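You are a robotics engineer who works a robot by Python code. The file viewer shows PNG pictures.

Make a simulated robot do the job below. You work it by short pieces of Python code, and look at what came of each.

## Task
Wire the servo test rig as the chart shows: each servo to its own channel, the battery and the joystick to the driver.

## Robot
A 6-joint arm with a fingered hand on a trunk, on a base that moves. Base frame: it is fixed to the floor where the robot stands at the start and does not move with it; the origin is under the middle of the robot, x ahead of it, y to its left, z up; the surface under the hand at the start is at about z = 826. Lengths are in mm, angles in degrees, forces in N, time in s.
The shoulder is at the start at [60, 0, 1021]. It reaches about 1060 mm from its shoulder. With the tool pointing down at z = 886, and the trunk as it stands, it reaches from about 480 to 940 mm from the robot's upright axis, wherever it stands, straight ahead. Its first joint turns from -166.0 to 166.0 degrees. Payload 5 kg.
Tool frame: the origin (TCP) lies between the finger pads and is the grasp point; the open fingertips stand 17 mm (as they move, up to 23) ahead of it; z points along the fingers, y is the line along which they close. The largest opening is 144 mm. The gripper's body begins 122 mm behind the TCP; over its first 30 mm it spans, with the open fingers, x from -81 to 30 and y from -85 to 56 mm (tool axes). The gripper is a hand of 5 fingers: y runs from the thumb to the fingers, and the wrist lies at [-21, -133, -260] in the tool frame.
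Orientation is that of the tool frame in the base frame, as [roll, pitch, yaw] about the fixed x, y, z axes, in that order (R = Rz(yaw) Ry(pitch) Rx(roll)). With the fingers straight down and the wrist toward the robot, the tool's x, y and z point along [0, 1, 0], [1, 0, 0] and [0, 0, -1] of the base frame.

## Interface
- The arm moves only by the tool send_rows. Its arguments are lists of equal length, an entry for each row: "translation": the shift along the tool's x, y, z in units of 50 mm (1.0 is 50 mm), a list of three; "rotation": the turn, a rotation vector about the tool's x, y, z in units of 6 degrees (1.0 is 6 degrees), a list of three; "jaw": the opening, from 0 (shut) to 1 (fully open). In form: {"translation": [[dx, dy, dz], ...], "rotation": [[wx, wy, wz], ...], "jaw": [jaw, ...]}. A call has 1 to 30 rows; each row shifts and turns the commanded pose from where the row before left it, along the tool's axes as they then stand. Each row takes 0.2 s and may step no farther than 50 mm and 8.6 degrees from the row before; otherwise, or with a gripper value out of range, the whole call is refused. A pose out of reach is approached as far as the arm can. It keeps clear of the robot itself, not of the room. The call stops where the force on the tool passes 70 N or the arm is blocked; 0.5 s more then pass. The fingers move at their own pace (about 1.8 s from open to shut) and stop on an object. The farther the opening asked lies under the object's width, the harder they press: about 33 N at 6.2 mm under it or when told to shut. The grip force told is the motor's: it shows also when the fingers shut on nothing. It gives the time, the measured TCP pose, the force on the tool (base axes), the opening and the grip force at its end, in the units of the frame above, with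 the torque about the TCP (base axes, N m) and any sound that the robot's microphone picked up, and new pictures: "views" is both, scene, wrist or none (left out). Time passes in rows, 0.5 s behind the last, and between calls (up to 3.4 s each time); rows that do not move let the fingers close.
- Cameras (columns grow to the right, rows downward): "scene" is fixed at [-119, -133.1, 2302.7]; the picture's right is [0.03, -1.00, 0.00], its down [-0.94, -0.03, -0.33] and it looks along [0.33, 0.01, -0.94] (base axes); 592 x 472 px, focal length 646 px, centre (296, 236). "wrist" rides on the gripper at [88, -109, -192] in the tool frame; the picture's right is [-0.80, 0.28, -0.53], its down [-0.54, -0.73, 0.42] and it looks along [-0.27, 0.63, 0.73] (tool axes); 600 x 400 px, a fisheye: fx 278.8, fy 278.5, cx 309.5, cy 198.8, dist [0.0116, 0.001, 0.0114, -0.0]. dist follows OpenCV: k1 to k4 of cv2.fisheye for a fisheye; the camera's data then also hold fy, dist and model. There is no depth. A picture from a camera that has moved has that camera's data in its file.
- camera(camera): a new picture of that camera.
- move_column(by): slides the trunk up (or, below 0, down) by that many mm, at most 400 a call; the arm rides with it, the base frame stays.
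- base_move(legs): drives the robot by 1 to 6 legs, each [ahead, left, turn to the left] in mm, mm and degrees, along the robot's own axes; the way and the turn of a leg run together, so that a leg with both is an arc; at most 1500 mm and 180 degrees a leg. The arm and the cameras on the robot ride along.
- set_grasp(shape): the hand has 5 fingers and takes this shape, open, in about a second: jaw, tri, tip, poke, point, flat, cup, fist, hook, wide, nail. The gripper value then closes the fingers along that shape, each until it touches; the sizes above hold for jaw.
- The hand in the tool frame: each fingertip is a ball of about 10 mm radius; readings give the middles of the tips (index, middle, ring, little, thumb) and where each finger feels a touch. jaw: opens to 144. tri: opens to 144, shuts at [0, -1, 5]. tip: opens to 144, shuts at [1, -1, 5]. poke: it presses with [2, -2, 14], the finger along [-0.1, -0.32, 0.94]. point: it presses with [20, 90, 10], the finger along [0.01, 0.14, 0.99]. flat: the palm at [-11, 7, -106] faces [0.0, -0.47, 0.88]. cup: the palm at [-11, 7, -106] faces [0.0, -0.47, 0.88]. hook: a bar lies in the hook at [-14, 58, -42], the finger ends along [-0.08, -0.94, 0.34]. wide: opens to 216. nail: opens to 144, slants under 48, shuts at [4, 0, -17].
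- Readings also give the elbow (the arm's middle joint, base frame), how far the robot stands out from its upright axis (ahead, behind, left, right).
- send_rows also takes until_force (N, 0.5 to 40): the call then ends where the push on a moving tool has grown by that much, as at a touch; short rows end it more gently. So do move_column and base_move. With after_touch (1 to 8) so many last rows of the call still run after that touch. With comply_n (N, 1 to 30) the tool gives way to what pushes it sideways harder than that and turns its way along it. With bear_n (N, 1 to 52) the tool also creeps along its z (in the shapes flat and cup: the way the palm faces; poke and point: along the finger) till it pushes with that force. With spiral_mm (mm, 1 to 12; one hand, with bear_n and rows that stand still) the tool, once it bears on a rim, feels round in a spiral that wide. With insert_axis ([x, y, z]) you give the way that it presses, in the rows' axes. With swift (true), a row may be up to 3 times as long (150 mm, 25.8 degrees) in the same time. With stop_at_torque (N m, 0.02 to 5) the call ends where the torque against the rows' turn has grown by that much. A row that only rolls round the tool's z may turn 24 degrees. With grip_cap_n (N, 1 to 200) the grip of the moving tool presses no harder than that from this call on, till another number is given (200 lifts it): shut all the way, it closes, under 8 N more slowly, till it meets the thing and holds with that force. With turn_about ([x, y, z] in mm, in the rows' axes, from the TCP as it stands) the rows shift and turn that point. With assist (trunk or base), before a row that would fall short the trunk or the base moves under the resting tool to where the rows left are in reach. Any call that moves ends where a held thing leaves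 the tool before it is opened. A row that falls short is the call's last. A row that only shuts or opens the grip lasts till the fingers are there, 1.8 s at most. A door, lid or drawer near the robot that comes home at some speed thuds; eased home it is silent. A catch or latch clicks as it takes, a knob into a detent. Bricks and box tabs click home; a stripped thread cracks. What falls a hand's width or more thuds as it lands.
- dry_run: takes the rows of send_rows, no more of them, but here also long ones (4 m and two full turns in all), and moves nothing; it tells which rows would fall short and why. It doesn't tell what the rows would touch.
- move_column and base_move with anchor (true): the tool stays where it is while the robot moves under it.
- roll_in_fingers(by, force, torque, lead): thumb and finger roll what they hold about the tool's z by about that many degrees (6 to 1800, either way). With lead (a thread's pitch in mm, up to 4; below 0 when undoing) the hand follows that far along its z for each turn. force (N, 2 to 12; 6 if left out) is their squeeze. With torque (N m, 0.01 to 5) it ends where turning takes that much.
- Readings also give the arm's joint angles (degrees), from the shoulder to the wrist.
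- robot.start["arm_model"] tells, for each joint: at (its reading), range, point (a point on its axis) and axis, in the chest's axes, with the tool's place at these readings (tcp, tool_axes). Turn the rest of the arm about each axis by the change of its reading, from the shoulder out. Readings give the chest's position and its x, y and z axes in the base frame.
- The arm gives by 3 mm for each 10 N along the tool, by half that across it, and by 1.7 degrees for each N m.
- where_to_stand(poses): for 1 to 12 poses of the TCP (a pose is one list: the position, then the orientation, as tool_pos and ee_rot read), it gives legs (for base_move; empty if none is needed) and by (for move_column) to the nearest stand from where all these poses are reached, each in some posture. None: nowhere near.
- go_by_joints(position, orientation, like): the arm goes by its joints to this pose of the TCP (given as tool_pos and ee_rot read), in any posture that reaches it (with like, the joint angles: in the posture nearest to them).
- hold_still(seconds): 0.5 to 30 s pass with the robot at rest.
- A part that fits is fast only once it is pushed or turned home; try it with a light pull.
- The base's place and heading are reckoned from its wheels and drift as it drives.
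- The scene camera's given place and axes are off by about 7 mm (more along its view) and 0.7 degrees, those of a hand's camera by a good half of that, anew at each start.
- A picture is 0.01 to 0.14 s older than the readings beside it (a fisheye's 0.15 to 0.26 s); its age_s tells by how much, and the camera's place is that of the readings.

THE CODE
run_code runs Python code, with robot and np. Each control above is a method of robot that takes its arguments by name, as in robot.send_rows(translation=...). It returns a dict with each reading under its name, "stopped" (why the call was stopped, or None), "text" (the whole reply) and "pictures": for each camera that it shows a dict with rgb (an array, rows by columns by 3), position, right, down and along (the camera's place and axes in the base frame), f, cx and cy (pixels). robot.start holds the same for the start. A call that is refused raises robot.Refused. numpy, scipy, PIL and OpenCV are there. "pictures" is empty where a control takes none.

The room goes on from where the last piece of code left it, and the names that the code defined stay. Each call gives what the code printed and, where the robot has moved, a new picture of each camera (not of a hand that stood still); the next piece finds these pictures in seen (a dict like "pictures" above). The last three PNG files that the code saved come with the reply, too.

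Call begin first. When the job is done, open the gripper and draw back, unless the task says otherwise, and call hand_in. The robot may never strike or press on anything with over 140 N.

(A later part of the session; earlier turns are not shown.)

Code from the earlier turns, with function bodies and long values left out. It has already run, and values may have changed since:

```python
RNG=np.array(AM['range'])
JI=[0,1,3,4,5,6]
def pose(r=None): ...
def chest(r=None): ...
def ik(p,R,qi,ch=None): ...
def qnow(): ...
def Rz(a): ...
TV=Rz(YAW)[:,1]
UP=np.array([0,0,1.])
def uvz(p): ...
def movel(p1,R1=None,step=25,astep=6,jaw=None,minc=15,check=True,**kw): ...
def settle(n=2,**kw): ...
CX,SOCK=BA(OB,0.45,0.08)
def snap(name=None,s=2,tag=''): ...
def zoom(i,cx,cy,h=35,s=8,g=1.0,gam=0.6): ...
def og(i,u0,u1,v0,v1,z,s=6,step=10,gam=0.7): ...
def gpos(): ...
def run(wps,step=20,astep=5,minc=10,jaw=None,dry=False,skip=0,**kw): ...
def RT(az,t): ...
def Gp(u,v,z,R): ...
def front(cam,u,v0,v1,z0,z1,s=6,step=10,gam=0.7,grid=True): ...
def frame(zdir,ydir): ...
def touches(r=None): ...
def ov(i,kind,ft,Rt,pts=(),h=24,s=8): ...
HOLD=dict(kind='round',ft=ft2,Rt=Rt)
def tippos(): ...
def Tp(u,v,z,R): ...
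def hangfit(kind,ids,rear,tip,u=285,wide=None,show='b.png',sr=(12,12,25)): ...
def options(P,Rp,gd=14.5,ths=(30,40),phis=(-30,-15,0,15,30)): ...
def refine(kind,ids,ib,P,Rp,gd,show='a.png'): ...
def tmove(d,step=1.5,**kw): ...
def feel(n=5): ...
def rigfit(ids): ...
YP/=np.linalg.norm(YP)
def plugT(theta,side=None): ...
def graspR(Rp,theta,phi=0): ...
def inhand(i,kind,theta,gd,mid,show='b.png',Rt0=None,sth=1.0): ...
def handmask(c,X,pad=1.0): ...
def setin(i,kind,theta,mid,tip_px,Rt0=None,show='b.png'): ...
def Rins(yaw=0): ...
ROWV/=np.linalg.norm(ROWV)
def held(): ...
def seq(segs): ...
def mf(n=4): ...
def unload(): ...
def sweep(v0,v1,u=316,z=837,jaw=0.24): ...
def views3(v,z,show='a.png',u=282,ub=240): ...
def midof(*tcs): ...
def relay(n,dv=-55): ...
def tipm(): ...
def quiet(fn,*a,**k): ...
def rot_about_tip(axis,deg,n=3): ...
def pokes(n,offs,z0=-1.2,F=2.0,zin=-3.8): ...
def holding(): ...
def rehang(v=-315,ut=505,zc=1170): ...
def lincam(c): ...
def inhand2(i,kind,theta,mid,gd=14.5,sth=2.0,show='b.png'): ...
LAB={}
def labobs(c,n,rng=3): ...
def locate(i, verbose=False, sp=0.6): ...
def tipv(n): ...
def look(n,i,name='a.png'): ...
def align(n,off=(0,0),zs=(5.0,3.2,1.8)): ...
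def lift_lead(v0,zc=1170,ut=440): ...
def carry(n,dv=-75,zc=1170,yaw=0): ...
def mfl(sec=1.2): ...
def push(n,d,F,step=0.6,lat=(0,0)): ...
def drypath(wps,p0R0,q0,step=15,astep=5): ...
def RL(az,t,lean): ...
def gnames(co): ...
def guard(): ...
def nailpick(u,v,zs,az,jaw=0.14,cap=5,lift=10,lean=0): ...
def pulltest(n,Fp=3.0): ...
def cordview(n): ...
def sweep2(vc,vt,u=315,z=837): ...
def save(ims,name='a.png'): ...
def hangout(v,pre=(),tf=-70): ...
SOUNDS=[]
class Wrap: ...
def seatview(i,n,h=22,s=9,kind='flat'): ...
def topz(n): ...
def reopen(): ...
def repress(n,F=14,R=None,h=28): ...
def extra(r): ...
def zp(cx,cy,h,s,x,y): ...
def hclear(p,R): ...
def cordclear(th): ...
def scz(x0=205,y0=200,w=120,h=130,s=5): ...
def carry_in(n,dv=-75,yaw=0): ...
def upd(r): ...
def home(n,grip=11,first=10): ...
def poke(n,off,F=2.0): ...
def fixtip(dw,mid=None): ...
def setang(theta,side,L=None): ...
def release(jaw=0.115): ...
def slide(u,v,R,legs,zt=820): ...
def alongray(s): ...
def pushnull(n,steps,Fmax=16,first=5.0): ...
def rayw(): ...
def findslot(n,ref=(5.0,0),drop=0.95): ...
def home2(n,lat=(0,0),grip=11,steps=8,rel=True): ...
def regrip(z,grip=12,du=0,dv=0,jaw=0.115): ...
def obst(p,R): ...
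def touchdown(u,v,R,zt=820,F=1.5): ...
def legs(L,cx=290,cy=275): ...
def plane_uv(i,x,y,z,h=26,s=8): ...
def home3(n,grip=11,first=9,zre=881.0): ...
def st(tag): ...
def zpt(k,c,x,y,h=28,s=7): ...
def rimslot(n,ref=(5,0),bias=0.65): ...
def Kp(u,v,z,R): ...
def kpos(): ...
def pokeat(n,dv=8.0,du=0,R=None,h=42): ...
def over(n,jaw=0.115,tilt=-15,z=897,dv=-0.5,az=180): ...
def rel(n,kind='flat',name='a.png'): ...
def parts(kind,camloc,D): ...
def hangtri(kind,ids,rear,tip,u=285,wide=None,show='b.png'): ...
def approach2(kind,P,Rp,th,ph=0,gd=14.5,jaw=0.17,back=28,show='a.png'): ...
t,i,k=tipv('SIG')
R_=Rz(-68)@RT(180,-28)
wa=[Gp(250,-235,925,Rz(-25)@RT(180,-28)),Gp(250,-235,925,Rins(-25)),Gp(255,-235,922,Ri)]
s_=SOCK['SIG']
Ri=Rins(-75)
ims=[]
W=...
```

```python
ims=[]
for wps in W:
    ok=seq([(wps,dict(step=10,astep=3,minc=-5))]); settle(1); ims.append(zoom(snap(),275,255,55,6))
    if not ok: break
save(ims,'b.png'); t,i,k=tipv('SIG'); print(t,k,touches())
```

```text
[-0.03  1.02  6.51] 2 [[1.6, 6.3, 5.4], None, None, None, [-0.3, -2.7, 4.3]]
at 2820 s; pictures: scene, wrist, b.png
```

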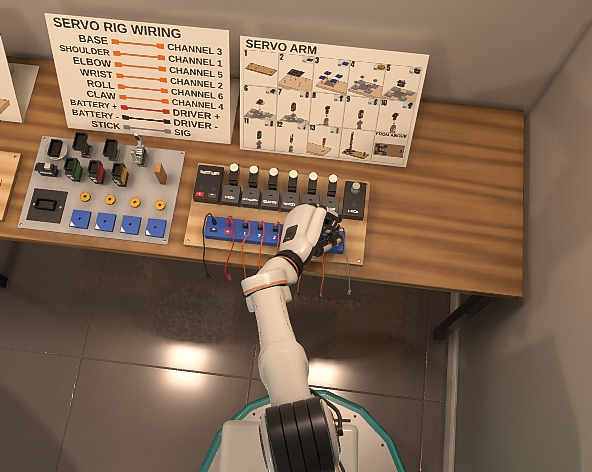

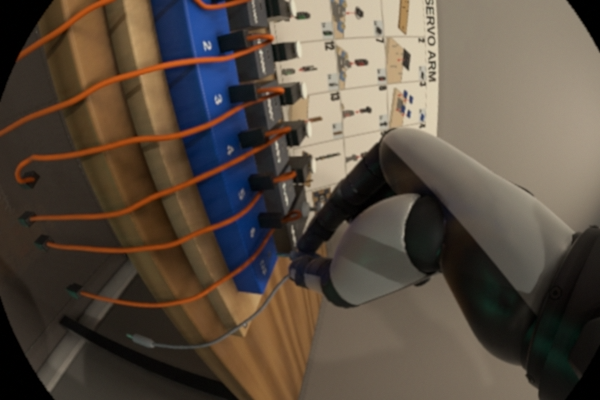

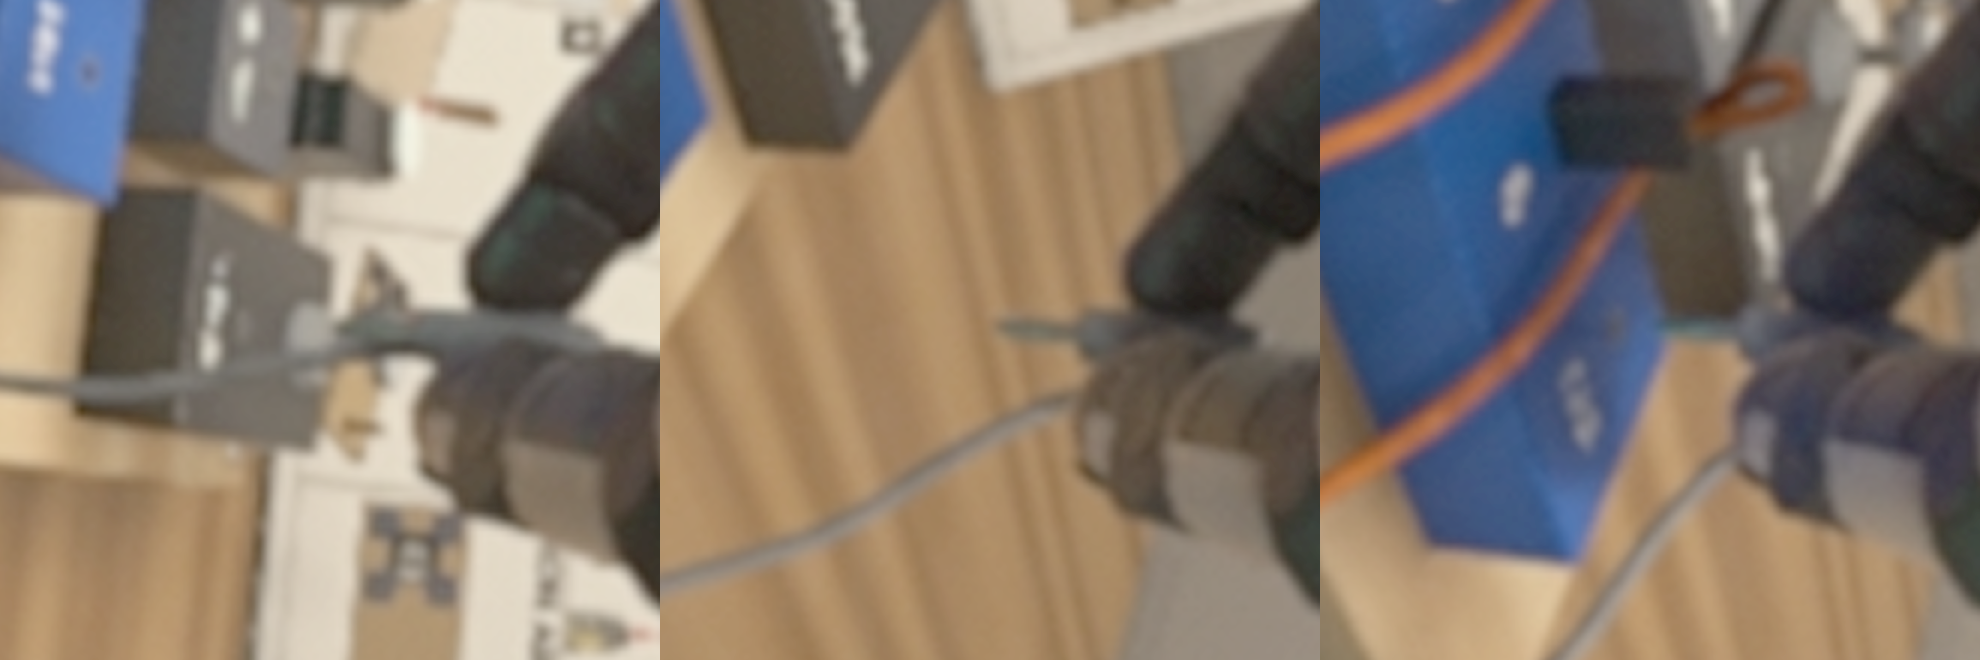

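```python
k0=len(SOUNDS)
t,i=align('SIG',(0,0),zs=(4,2.2)); look('SIG',i,'b.png')
t,f,i=poke('SIG',(0,0)); look('SIG',i)
```

```text
aligned [-0.07  0.64  3.15] 3
poke (0, 0) -> [ 0.16 -0.29 -4.54] 4 F [-0.51  0.16  2.15] z0 -4.22
at 2827 s; pictures: scene, wrist, b.png, a.png
```

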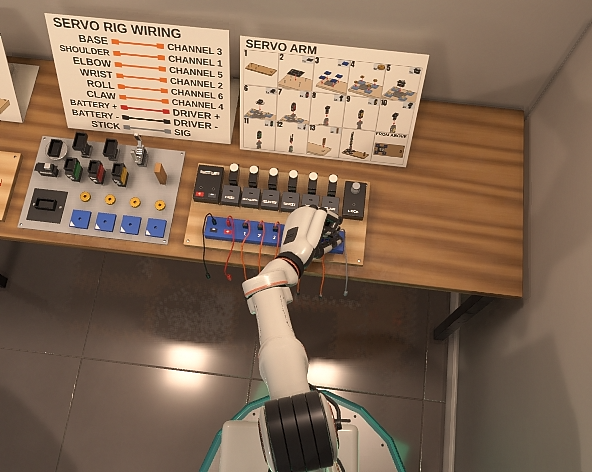

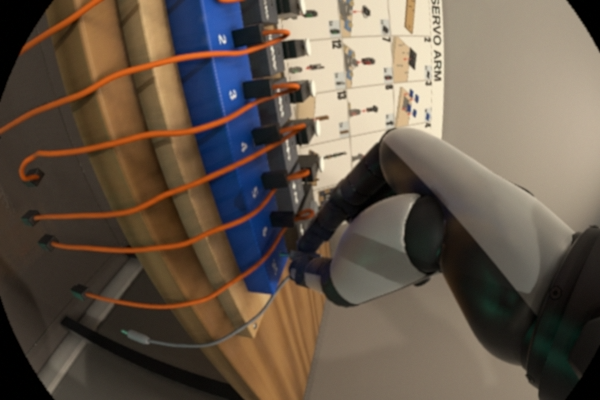

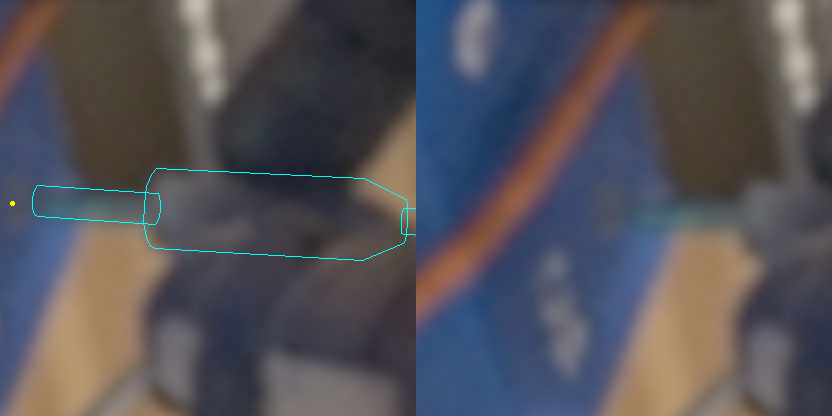

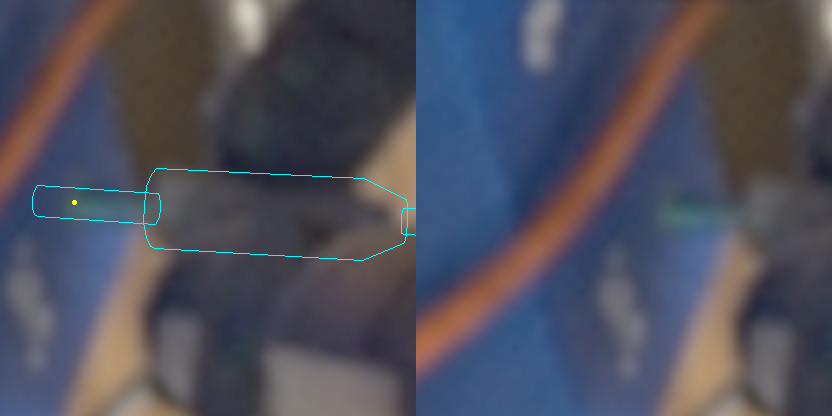

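```python
ok=home3('SIG',grip=11,first=13); print(ok)
```

```text
push 13 11 -> [  0.76  -0.2  -12.47] 2 F [-3.6   1.8  10.44] free [0.3, 6.1, 4.8] [0.2, -2.1, 4.5]
>> heard: snap
push 2.5 4 -> [  0.69  -0.02 -15.38] 3 F [-1.17  1.8   8.89] free [0.3, 5.2, 4.7] [0.2, -3.1, 5.2]
[ 385.08 -169.68  875.08] [(2833.1, 'heard: snap')]
True
at 2834 s; pictures: scene, wrist, a.png
```

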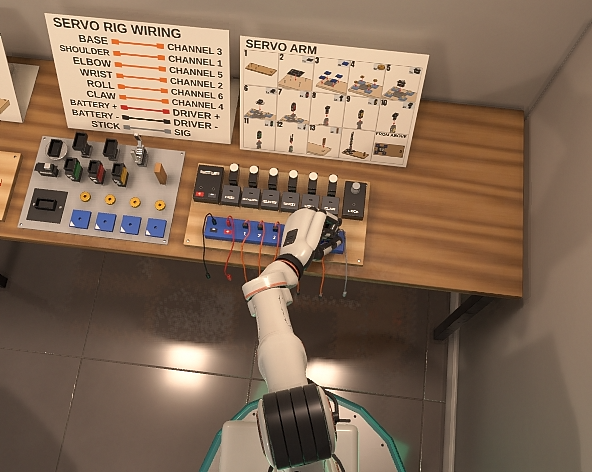

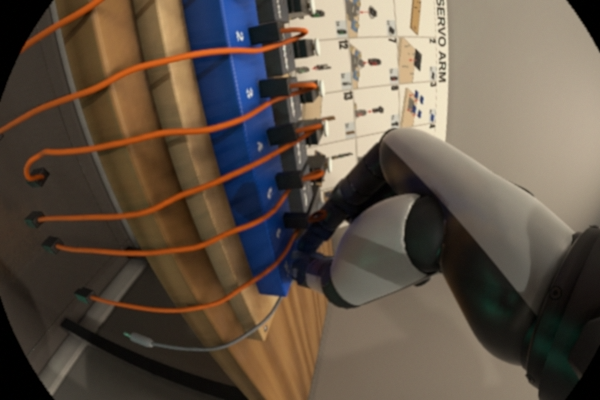

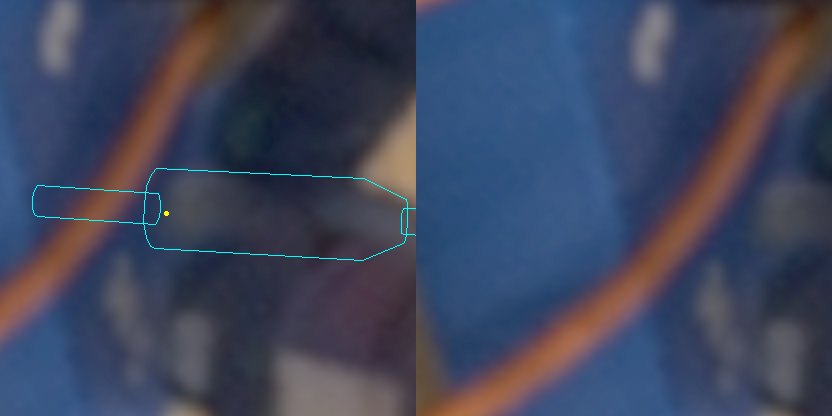

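```python
def release2(jaw=0.115,back=0.35,up=55):
    unload(); settle(4,jaw=jaw); p,R=pose(); h=-R[:,2].copy(); h[2]=0; h/=np.linalg.norm(h)
    r=movel(p+h*20*back+UP*20,R,step=3,check=False,until_force=3)
    if r['stopped']: print('release stopped',mf(3),touches()); return False
    r=movel(p+h*up*back+UP*up,R,step=5,check=False,until_force=3)
    if r['stopped']: print('release stopped',mf(3),touches()); return False
    return True
ok=release2(); i=snap(); print(ok,SOUNDS[k0:])
if ok:
    run([Gp(360,-170,960,Rins(-30)),Gp(330,-200,960,RT(180,-40)),Gp(300,-150,950,RT(180,-40))],minc=3); settle(2); i2=snap('a.png')
```

```text
True [(2833.1, 'heard: snap')]
Traceback (most recent call last):
  File "code340", line 10, in <module>
    run([Gp(360,-170,960,Rins(-30)),Gp(330,-200,960,RT(180,-40)),Gp(300,-150,950,RT(180,-40))],minc=3); settle(2); i2=snap('a.png')
    ~~~^^^^^^^^^^^^^^^^^^^^^^^^^^^^^^^^^^^^^^^^^^^^^^^^^^^^^^^^^^^^^^^^^^^^^^^^^^^^^^^^^^^^^^^^^^^^^^^
  File "code37", line 9, in run
    if E.max()>1 or min(v[0] for v in cl.values())<minc or dq>25: raise RuntimeError(f'run: E {E.max():.1f} dq {dq:.0f} {cl} {Q[E.argmax()]}')
                                                                  ^^^^^^^^^^^^^^^^^^^^^^^^^^^^^^^^^^^^^^^^^^^^^^^^^^^^^^^^^^^^^^^^^^^^^^^^^^^^
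RuntimeError: run: E 0.0 dq 31 {'table': (97, 1, 0), 'rwall': (242, 18, 16), 'bwall': (395, 10, 0), 'chart': (236, 2, 0), 'rig': (72, 0, 0), 'kit': (227, 19, 0)} [ 29.01  -7.52   0.   134.1  -92.55 -59.73  29.39]
at 2842 s; pictures: scene, wrist
```

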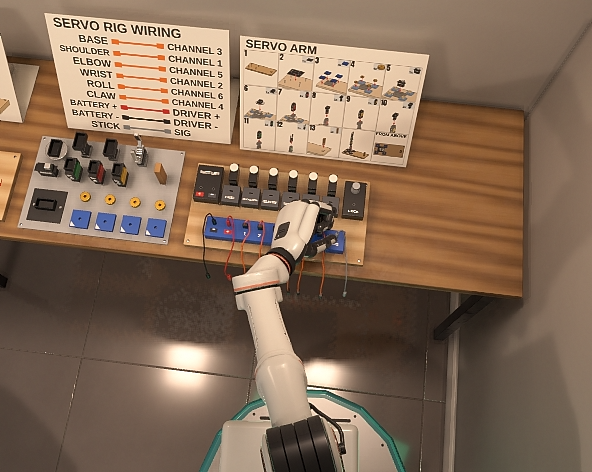

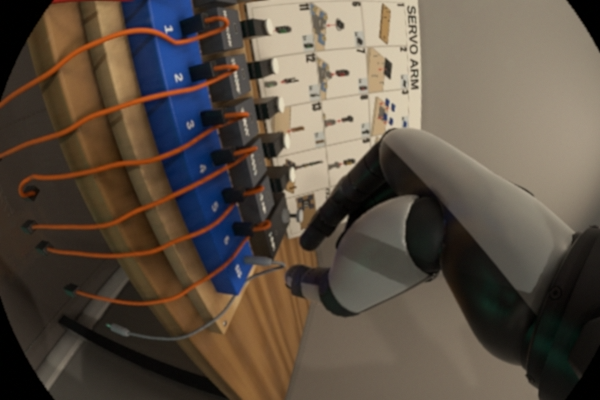

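```python
print(list(LAB.keys()),ROWV,uvz(ROWV),YP,RNG)
run([Gp(400,-175,965,Rins(-60)),Gp(400,-195,965,Rins(-20)),Gp(420,-170,975,RT(180,-25))],minc=3,astep=3)
ids=[]
for v_ in (-130,0,130):
    run([Gp(500,v_,965,RT(186,-8))],minc=3,step=30); settle(2); ids.append(snap())
save(np.vstack([og(ids[1],430,550,-130,110,863.9,5),og(ids[2],430,550,-20,220,863.9,5)]),'a.png')
```

```text
['D-', 'D+', '1', '2', '3', '4', '5', '6', 'SIG', 'B+', 'B-', 'BASE', 'SHOULDER', 'ELBOW', 'WRIST', 'ROLL', 'CLAW', 'STICK'] [0.08 1.   0.  ] [-0.01  1.    0.  ] [0.07 0.99 0.07] [[-164.  164.]
 [ -84.  118.]
 [   0.    0.]
 [   2.  147.]
 [-164.  164.]
 [-164.  164.]
 [-172.  172.]]
at 2855 s; pictures: scene, wrist, a.png
```

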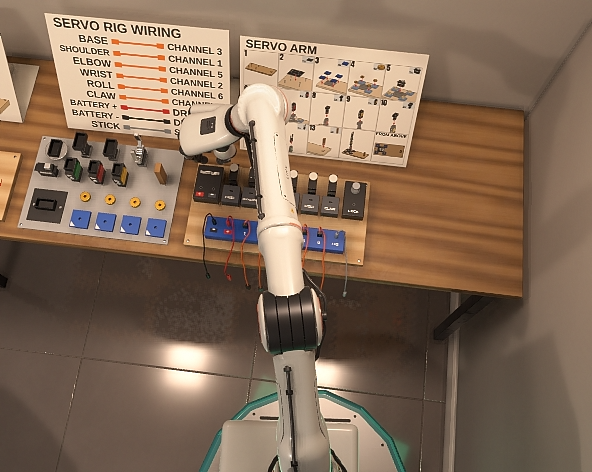

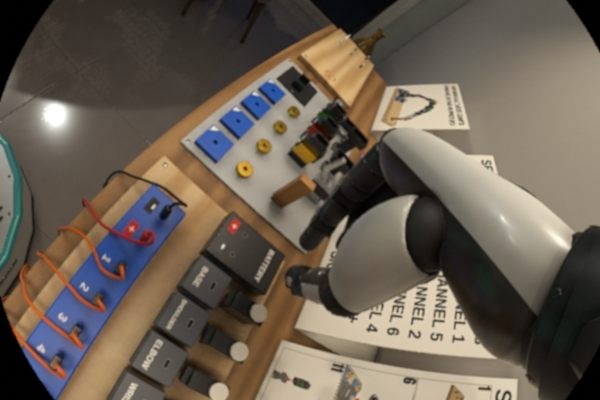

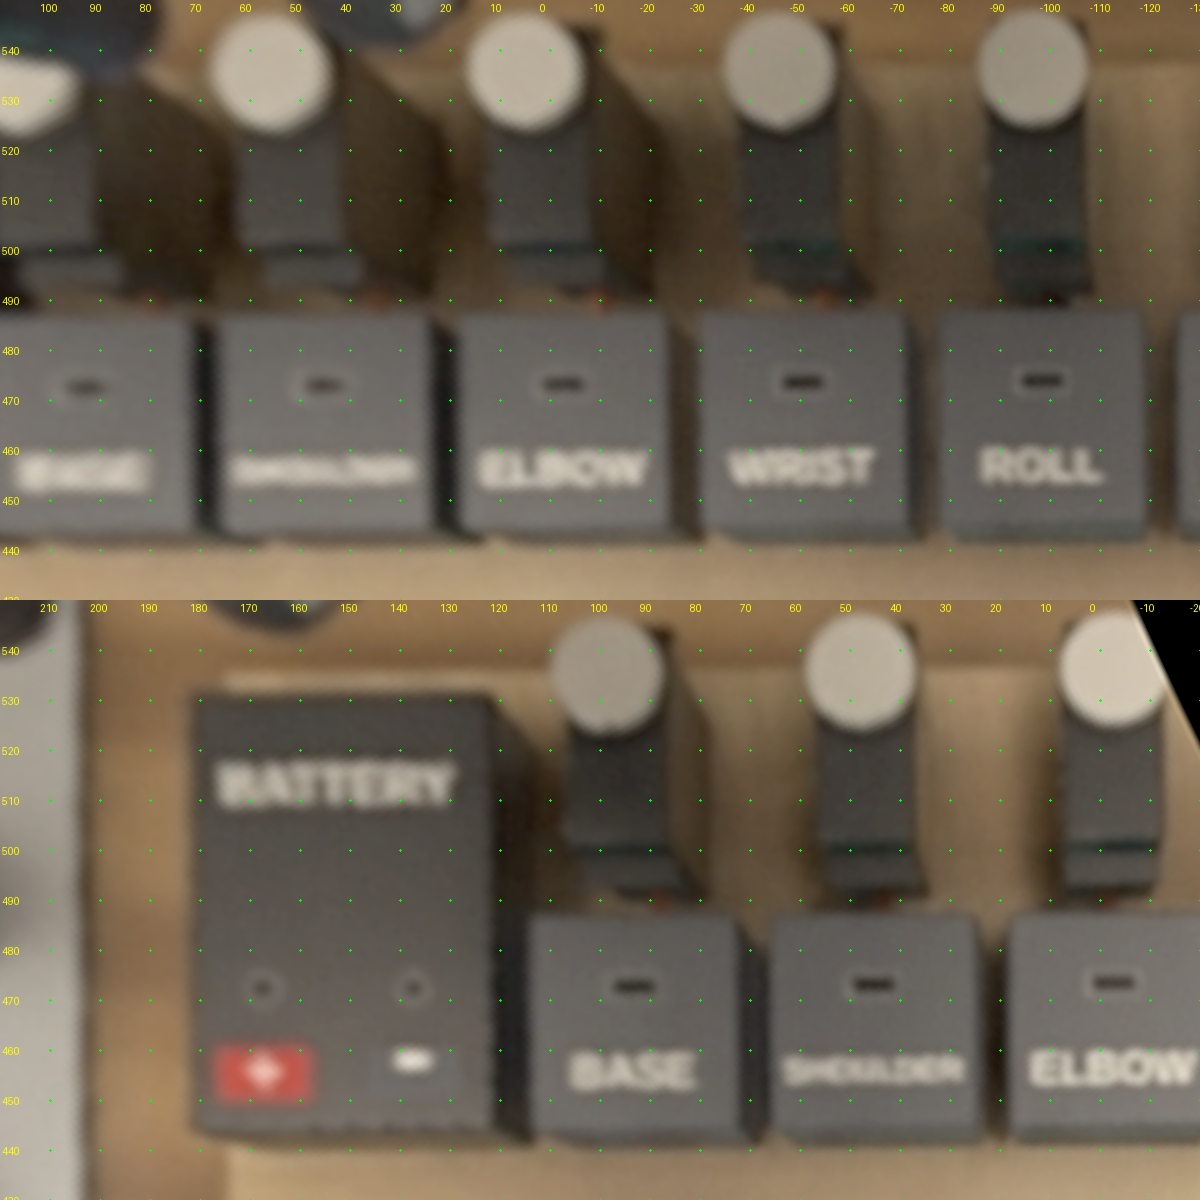

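```python
qs=np.array([20,10,0,140,-100,-40,30.])
for v_ in (-210,-150,-100,-50,0,50,100,150,200):
    out=[]
    for (u_,z_,az,t_) in ((240,740,180,-35),(290,705,180,-50),(290,705,150,-50),(290,705,120,-50),(290,705,90,-50),(290,705,210,-50)):
        best=None
        for qi in ([20,10,0,140,-100,-40,30.],[10,10,0,140,0,-30,-50],[0,10,0,140,90,-40,-90]):
            q,e=ik(*Gp(u_,v_,z_,RT(az,t_)),np.array(qi,float))
            if q[5]<0 and (best is None or e<best[1]-.1): best=(q,e)
        out.append('%s e%.0f'%(best[0][[3,4,5]].round().astype(int),best[1]) if best else 'none')
    print(v_,' | '.join(out))
print(chest()[0])
```

```text
-210 [143 -86 -59] e0 | [140 -64 -68] e0 | [147 -22 -69] e29 | [147  53 -69] e15 | [135  94 -66] e0 | [120 -97 -80] e0
-150 [147 -77 -56] e2 | [144 -52 -68] e0 | [147  -6 -65] e40 | [147  61 -69] e1 | [130 105 -67] e0 | [126 -90 -75] e0
-100 [147 -72 -53] e12 | [147 -40 -69] e0 | [147  20 -65] e36 | [144  70 -67] e0 | [125 113 -69] e0 | [129 -84 -72] e0
-50 [147 -66 -49] e17 | [147 -31 -69] e5 | [147  34 -68] e22 | [139  79 -65] e0 | [119 121 -72] e0 | [132 -77 -70] e0
0 [147 -56 -44] e17 | [147 -19 -69] e4 | [147  39 -69] e3 | [133  87 -64] e0 | [112 128 -75] e0 | [134 -69 -68] e0
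50 [147 -41 -41] e11 | [146  -8 -68] e0 | [143  46 -66] e0 | [127  95 -64] e0 | [105 134 -79] e0 | [134 -62 -67] e0
100 [146 -25 -40] e0 | [143   0 -65] e0 | [137  54 -62] e0 | [120 102 -65] e0 | [ 96 140 -83] e0 | [133 -54 -65] e0
150 [142 -16 -37] e0 | [139   7 -62] e0 | [131  61 -59] e0 | [112 109 -66] e0 | [ 87 145 -88] e0 | [131 -48 -62] e0
200 [137  -9 -33] e0 | [134  13 -57] e0 | [124  67 -56] e0 | [103 115 -68] e0 | [ 76 150 -93] e0 | [128 -42 -60] e0
[-231.9 -150.5 1025.4]
at 2855 s; pictures: none, as the robot has not moved
```

```python
c_,C_=chest()
for dz in (100,170):
  print('dz',dz); chh=(c_+[0,0,dz],C_)
  for v_ in (-210,-100,0,100,170):
    out=[]
    for (u_,z_,az,t_) in ((240,740,180,-35),(290,705,180,-50),(290,705,150,-50),(290,705,120,-50),(290,705,90,-50),(290,705,210,-50),(474,878,180,-50),(474,878,90,-50),(380,1050,180,-35)):
        best=None
        for qi in ([20,10,0,140,-100,-40,30.],[10,10,0,140,0,-30,-50],[0,10,0,140,90,-40,-90]):
            q,e=ik(*Gp(u_,v_,z_,RT(az,t_)),np.array(qi,float),chh)
            if q[5]<0 and (best is None or e<best[1]-.1): best=(q,e)
        out.append('%s e%.0f'%(best[0][[3,4,5]].round().astype(int),best[1]) if best else 'none')
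    print(v_,' | '.join(out))
```

```text
dz 100
-210 [138 -74 -57] e0 | [131 -57 -71] e0 | [142  -1 -89] e0 | [140  50 -86] e0 | [126  89 -70] e0 | [113 -95 -75] e0 | [115 -71 -61] e0 | [106 103 -57] e0 | [ 117 -102  -70] e0
-100 [144 -50 -58] e0 | [137 -32 -77] e0 | [143  25 -92] e0 | [135  68 -76] e0 | [117 108 -69] e0 | [122 -80 -70] e0 | [120 -59 -53] e0 | [ 98 117 -66] e0 | [ 123 -102  -57] e0
0 [145 -28 -60] e0 | [138 -10 -82] e0 | [138  42 -84] e0 | [125  83 -69] e0 | [105 123 -72] e0 | [125 -63 -69] e0 | [121 -47 -47] e0 | [ 86 128 -74] e0 | [ 124 -103  -44] e0
100 [141 -11 -56] e0 | [134   6 -79] e0 | [129  53 -72] e0 | [112  97 -66] e0 | [ 89 136 -79] e0 | [125 -47 -69] e0 | [117 -34 -40] e0 | [ 68 139 -84] e0 | [ 120 -106  -32] e0
170 [135  -3 -51] e0 | [129  14 -73] e0 | [121  61 -65] e0 | [101 107 -67] e0 | [ 75 145 -86] e0 | [122 -38 -67] e0 | [113 -26 -35] e0 | [ 50 146 -93] e0 | [ 115 -112  -26] e0
dz 170
-210 [131 -68 -58] e0 | [123 -54 -72] e0 | [133   1 -94] e0 | [131  52 -91] e0 | [119  88 -71] e0 | [105 -94 -73] e0 | [112 -66 -61] e0 | [104  97 -58] e0 | [121 -98 -64] e0
-100 [138 -43 -63] e0 | [129 -29 -81] e0 | [134  28 -98] e0 | [126  68 -80] e0 | [110 106 -69] e0 | [114 -78 -69] e0 | [118 -52 -57] e0 | [ 95 112 -65] e0 | [126 -94 -52] e0
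0 [138 -22 -67] e0 | [130  -8 -87] e0 | [129  43 -89] e0 | [117  82 -71] e0 | [ 98 121 -72] e0 | [118 -60 -70] e0 | [118 -38 -52] e0 | [ 83 125 -72] e0 | [127 -90 -41] e0
100 [134  -6 -65] e0 | [126   9 -84] e0 | [121  54 -77] e0 | [105  95 -67] e0 | [ 81 135 -78] e0 | [117 -44 -71] e0 | [115 -26 -47] e0 | [ 65 137 -82] e0 | [124 -88 -29] e0
170 [129   1 -59] e0 | [121  16 -78] e0 | [113  60 -69] e0 | [ 94 105 -67] e0 | [ 66 144 -85] e0 | [115 -35 -70] e0 | [110 -19 -42] e0 | [ 45 145 -91] e0 | [119 -88 -22] e0
at 2855 s; pictures: none, as the robot has not moved
```

```python
run([Gp(380,60,985,RT(186,-20))],minc=5,step=30)
r=upd(robot.move_column(by=150)); print(r['stopped'],gpos(),chest()[0]); settle(2)
ids=[]
for w in (Gp(420,120,960,RT(180,-30)),Gp(420,-20,960,RT(180,-30)),Gp(420,-140,960,RT(180,-30))):
    run([w],minc=5,step=30); settle(2); i=snap(); ids.append(i)
    print([ (n_,np.round(uvz(seatview(i,n_)[0])-SOCK[n_],1)) for n_ in ('1','ELBOW')],chest()[0])
```

```text
None [ 377.56   59.65 1135.41] [-233.1 -150.2 1175. ]
[('1', array([-0.4, -0.4,  0.1])), ('ELBOW', array([-0.5, -0.4,  0.1]))] [-232.9 -150.  1175. ]
[('1', array([-0.8, -0.5,  0. ])), ('ELBOW', array([-0.9, -0.7,  0.1]))] [-233.  -150.5 1175. ]
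[('1', array([-1.6, -0.8,  0.2])), ('ELBOW', array([-1.7, -0.9,  0.2]))] [-232.6 -151.2 1175.8]
at 2866 s; pictures: scene, wrist
```

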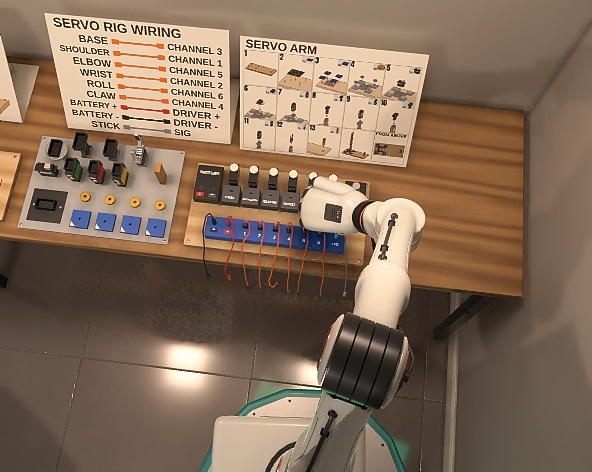

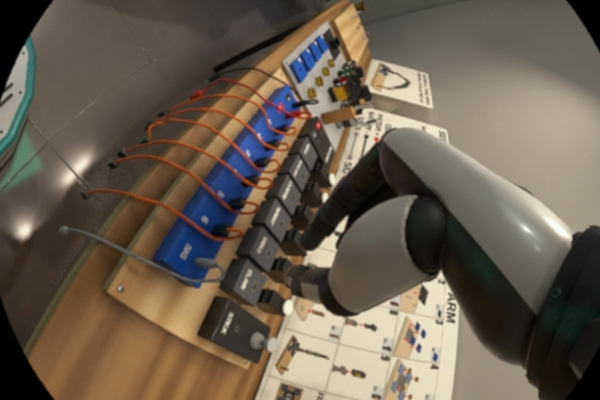

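```python
R45=RT(180,-45)
run([Gp(320,-100,960,RT(180,-35)),Gp(225,-80,900,RT(180,-38)),Gp(225,-80,775,R45)],minc=8,step=25)
SV=[]
for v_ in (-80,0,80,160,230):
    run([Gp(228,v_,775,R45)],minc=8,step=25); settle(2); SV.append(snap())
save(np.vstack([front(SV[0],290,-230,50,640,790,5),front(SV[3],290,-70,210,640,790,5)]),'a.png')
```

```text
Traceback (most recent call last):
  File "code345", line 2, in <module>
    run([Gp(320,-100,960,RT(180,-35)),Gp(225,-80,900,RT(180,-38)),Gp(225,-80,775,R45)],minc=8,step=25)
    ~~~^^^^^^^^^^^^^^^^^^^^^^^^^^^^^^^^^^^^^^^^^^^^^^^^^^^^^^^^^^^^^^^^^^^^^^^^^^^^^^^^^^^^^^^^^^^^^^^
  File "code37", line 9, in run
    if E.max()>1 or min(v[0] for v in cl.values())<minc or dq>25: raise RuntimeError(f'run: E {E.max():.1f} dq {dq:.0f} {cl} {Q[E.argmax()]}')
                                                                  ^^^^^^^^^^^^^^^^^^^^^^^^^^^^^^^^^^^^^^^^^^^^^^^^^^^^^^^^^^^^^^^^^^^^^^^^^^^^
RuntimeError: run: E 30.5 dq 9 {'table': (76, 1, 14), 'rwall': (302, 18, 0), 'bwall': (375, 14, 0), 'chart': (230, 1, 0), 'rig': (82, 1, 0), 'kit': (248, 10, 12)} [ 18.82  15.59   0.   147.   -73.86 -54.61  -8.  ]
at 2866 s; pictures: none, as the robot has not moved
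```

```python
def minu(v_,z_,R,ch=None):
    q=np.array([20,10,0,130,-60,-60,0.])
    for u_ in range(400,150,-10):
        q,e=ik(*Gp(u_,v_,z_,R),q,ch)
        if e>0.5 or q[3]>146: return u_+10
    return u_
for v_ in (-150,-50,50,150):
    for t_ in (-25,-35,-50):
        print(v_,t_,[minu(v_,z_,RT(180,t_)) for z_ in (700,760,820,880,940,1000,1060)])
```

```text
-150 -25 [160, 160, 200, 220, 220, 210, 190]
-150 -35 [160, 190, 230, 250, 260, 260, 240]
-150 -50 [160, 200, 260, 290, 310, 320, 310]
-50 -25 [160, 190, 220, 240, 240, 230, 210]
-50 -35 [160, 220, 260, 280, 280, 280, 260]
-50 -50 [160, 230, 290, 320, 330, 340, 330]
50 -25 [160, 180, 210, 230, 230, 220, 200]
50 -35 [160, 210, 240, 260, 270, 270, 250]
50 -50 [160, 220, 270, 310, 320, 330, 320]
150 -25 [160, 160, 160, 180, 180, 170, 160]
150 -35 [160, 160, 190, 210, 220, 220, 190]
150 -50 [160, 160, 210, 250, 270, 280, 270]
at 2866 s; pictures: none, as the robot has not moved
```

```python
R40=RT(180,-40)
run([Gp(320,-100,960,RT(180,-28)),Gp(248,-90,900,RT(180,-22)),Gp(238,-90,820,RT(180,-26)),Gp(235,-90,760,R40)],minc=8,step=25)
SV=[]
for v_ in (-90,0,80,160,230):
    run([Gp(235,v_,760,R40)],minc=8,step=25); settle(2); SV.append(snap())
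save(np.vstack([front(SV[0],290,-230,50,640,790,5),front(SV[3],290,-70,210,640,790,5)]),'a.png')
```

```text
at 2879 s; pictures: scene, wrist, a.png
```

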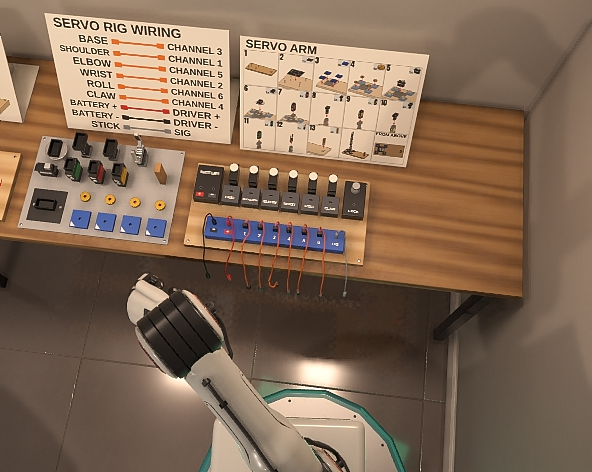

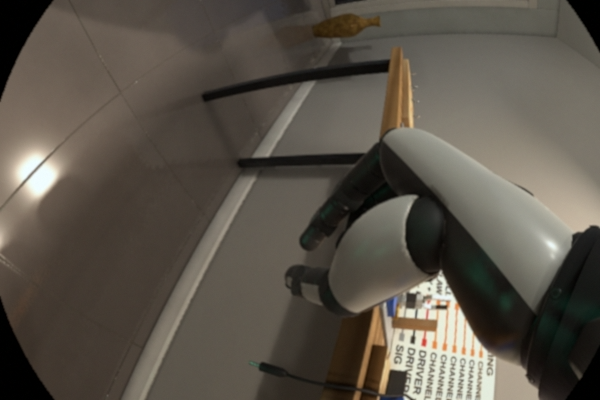

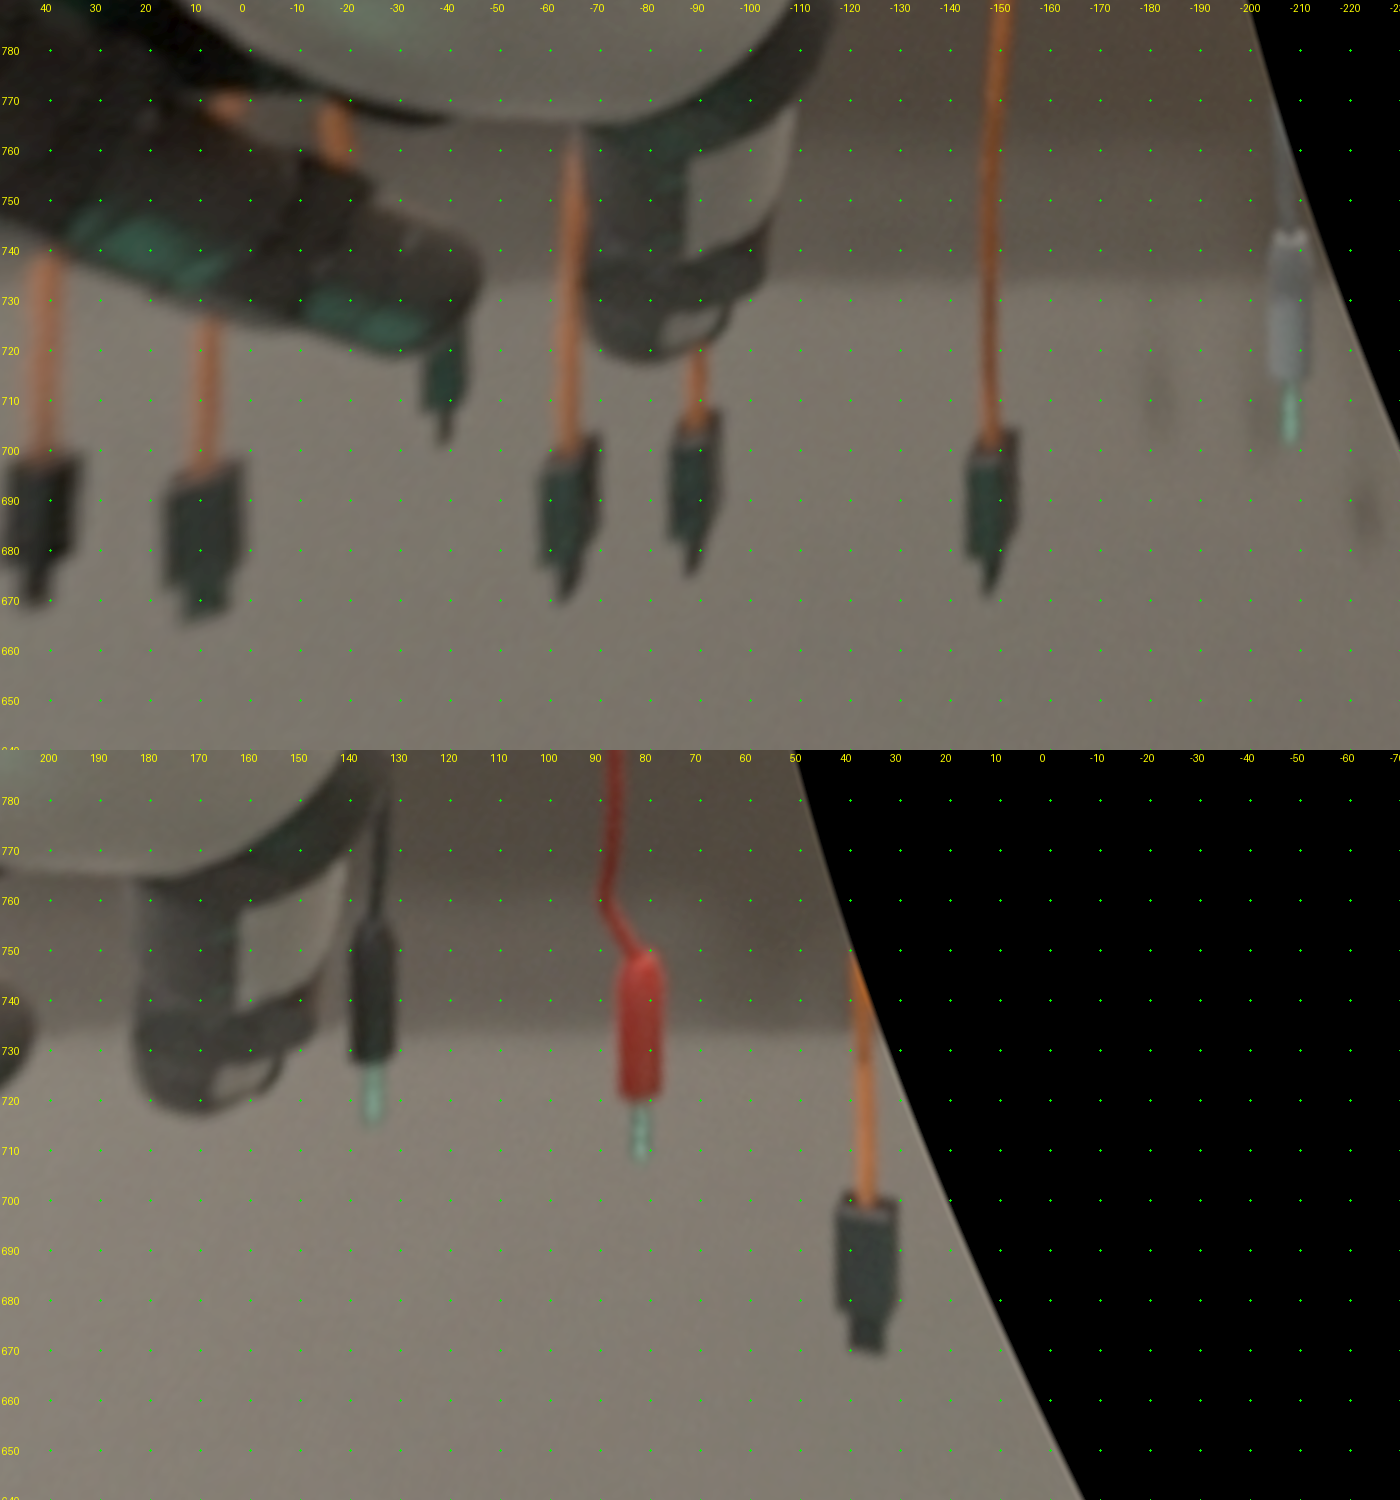

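```python
def views4(v,z,u=292,show='a.png',ub=238):
    ids=[]; Ws=[Gp(ub+8,v+75,z+35,RT(180,-38)),Gp(ub,v+10,z+62,R40),Gp(ub,v-55,z+55,R40)]
    if abs(gpos()[1]-(v-55))<abs(gpos()[1]-(v+75)): Ws=Ws[::-1]
    for w in Ws:
        run([w],minc=8); settle(3); ids.append(snap())
    save([front(i,u,v-30,v+30,z-40,z+40) for i in ids],show); return ids
ids=views4(135,735)
```

```text
at 2885 s; pictures: scene, wrist, a.png
```

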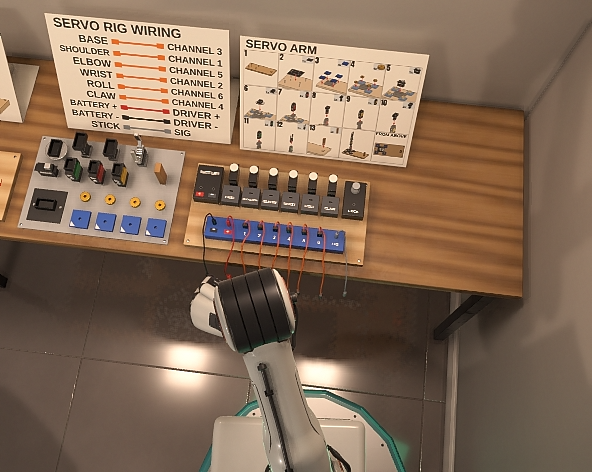

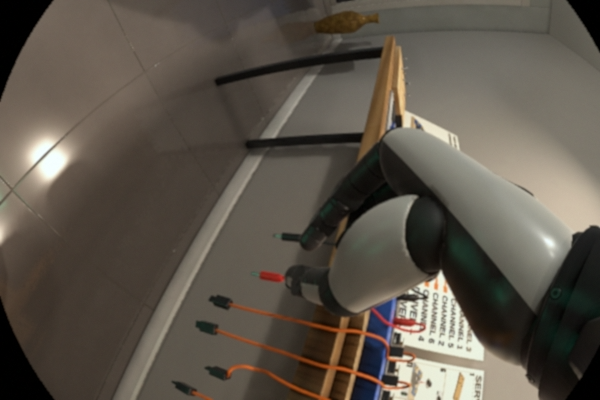

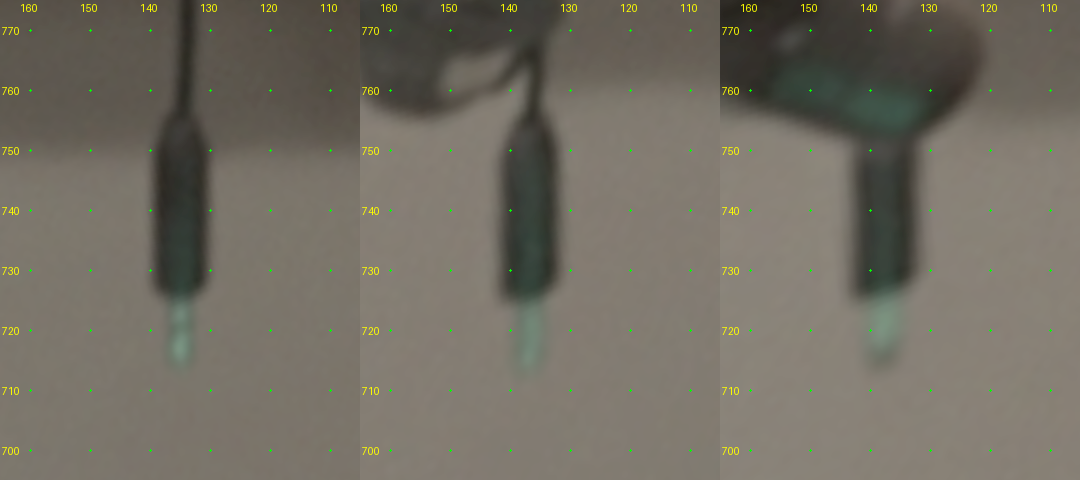

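```python
P,Rp=hangfit('round',ids,[(134.5,756),(136.5,757),None],[(135,714),(136.8,713),(138,714)],u=292)
options(P,Rp,ths=(45,50,55),phis=(0,20))
```

```text
rear [284.55 133.44 760.36] [0.7, 0.6] tip [285.93 134.1  717.87] [0.1, 0.4, 0.2] len 42.516739801094076
front [286.37 134.08 731.5 ] axis [-0.03  0.   -1.  ] wide [-0.18  0.98  0.01] err 5.8
45 0 z [ 0.66  0.19 -0.73] q [-16.  54. 128. -18. -71. -34.] e 0 0 (25, 12) (522, 21)
45 20 z [ 0.68 -0.05 -0.73] q [-29.  54. 131.  16. -74. -33.] e 0 0 (12, 12) (587, 21)
50 0 z [ 0.72  0.2  -0.66] q [-16.  57. 129. -12. -79. -38.] e 0 0 (30, 1) (526, 18)
50 20 z [ 0.74 -0.06 -0.66] q [-32.  56. 131.  23. -82. -34.] e 0 0 (18, 12) (592, 18)
55 0 z [ 0.77  0.21 -0.6 ] q [-17.  60. 129.  -7. -87. -41.] e 0 0 (30, 1) (524, 18)
55 20 z [ 0.8  -0.07 -0.6 ] q [-34.  60. 130.  30. -90. -34.] e 0 0 (25, 12) (594, 18)
at 2885 s; pictures: b.png
```

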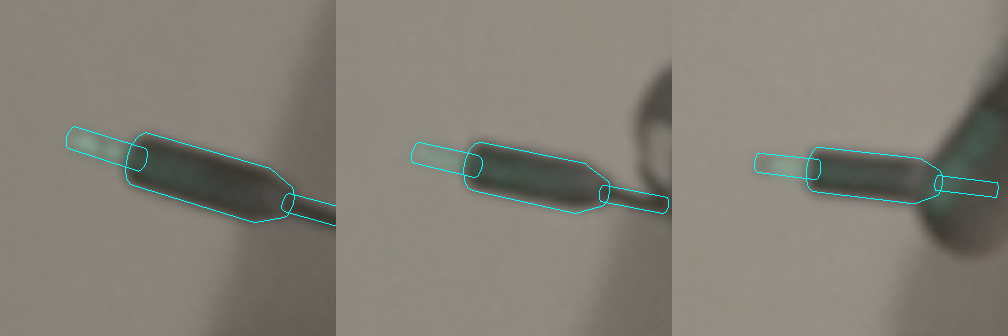

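```python
Rp=frame(Rp[:,2],TV); TH=48
ia,ib=approach2('round',P,Rp,TH,gd=14.5,jaw=0.17,show='b.png')
P,Rp,ft,Rt,off=refine('round',ids+[ia],ib,P,Rp,14.5)
```

```text
off [ 0.41  1.68 -0.79] None
front [287.94 134.35 730.48] axis [ 0.02  0.   -1.  ] wide [-0.18  0.98  0.  ] err 6.3
grip point off [0.65 1.14 0.84] axis [ 0.71 -0.09  0.7 ] wide [ 0.19  0.98 -0.06] err 5.6
at 2889 s; pictures: scene, wrist, b.png, a.png
```

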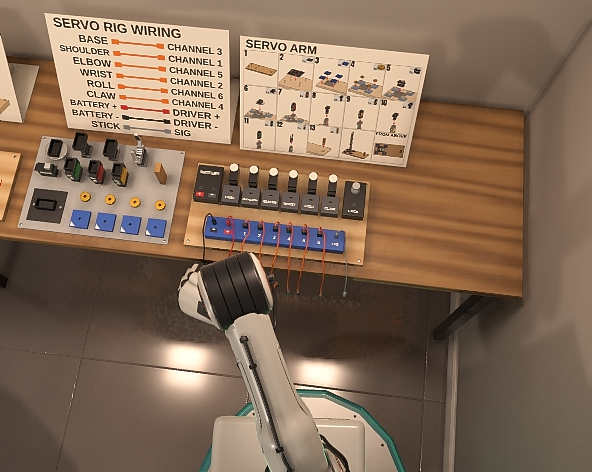

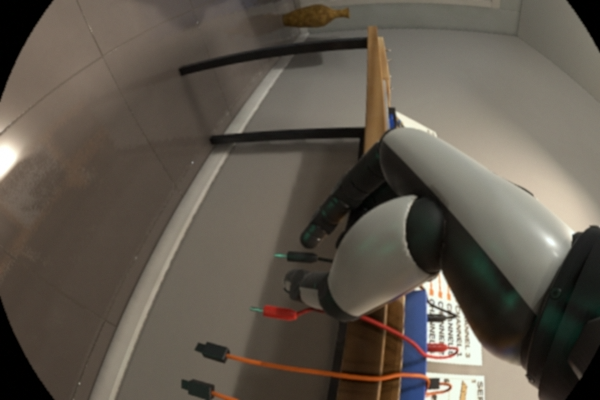

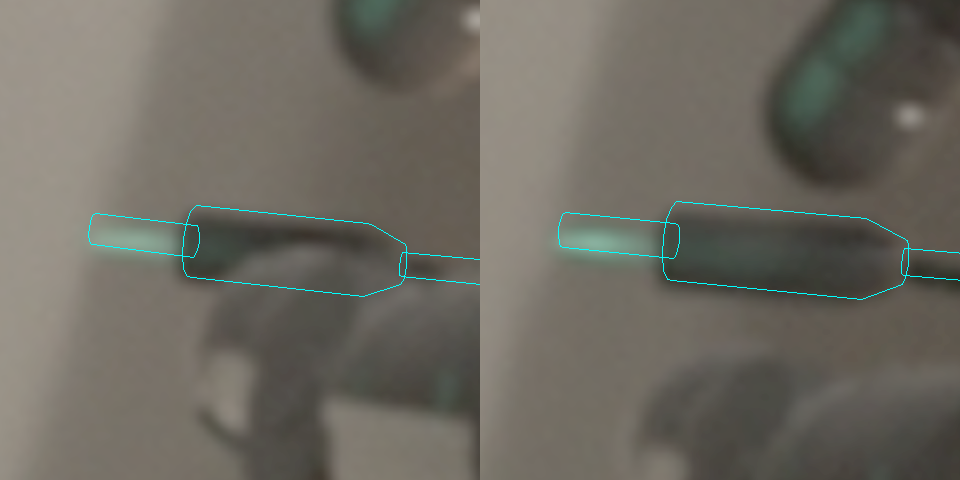

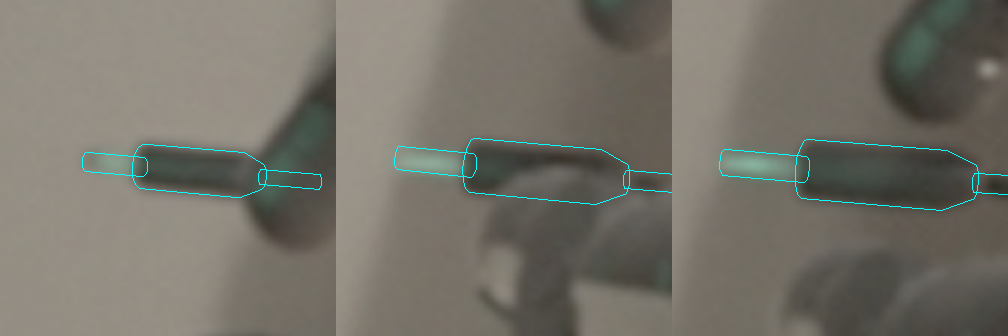

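```python
tmove(off*0.5); settle(6,jaw=0,grip_cap_n=7); tc=feel(4); i=snap()
inhand2(i,'round',46,midof(tc),gd=14.5,show=None); save([ov(i,'round',HOLD['ft'],HOLD['Rt'],h=26,s=10),zoom(i,297,260,26,10)])
```

```text
touch [-1.45  3.92  5.95 -1.35 -5.88  5.97] tips [  2.2  11.5   5.5  -0.2 -14.3   4.6] rel [-3.65 -7.58  0.45 -1.15  8.43  1.38] w 7.0 g 6.7
in hand: theta 41.5 side -6.1 gd 17.2 wide [0.11 0.99 0.05] tip [19.39 -4.05 28.22] err 25.2
at 2894 s; pictures: scene, wrist, a.png
```

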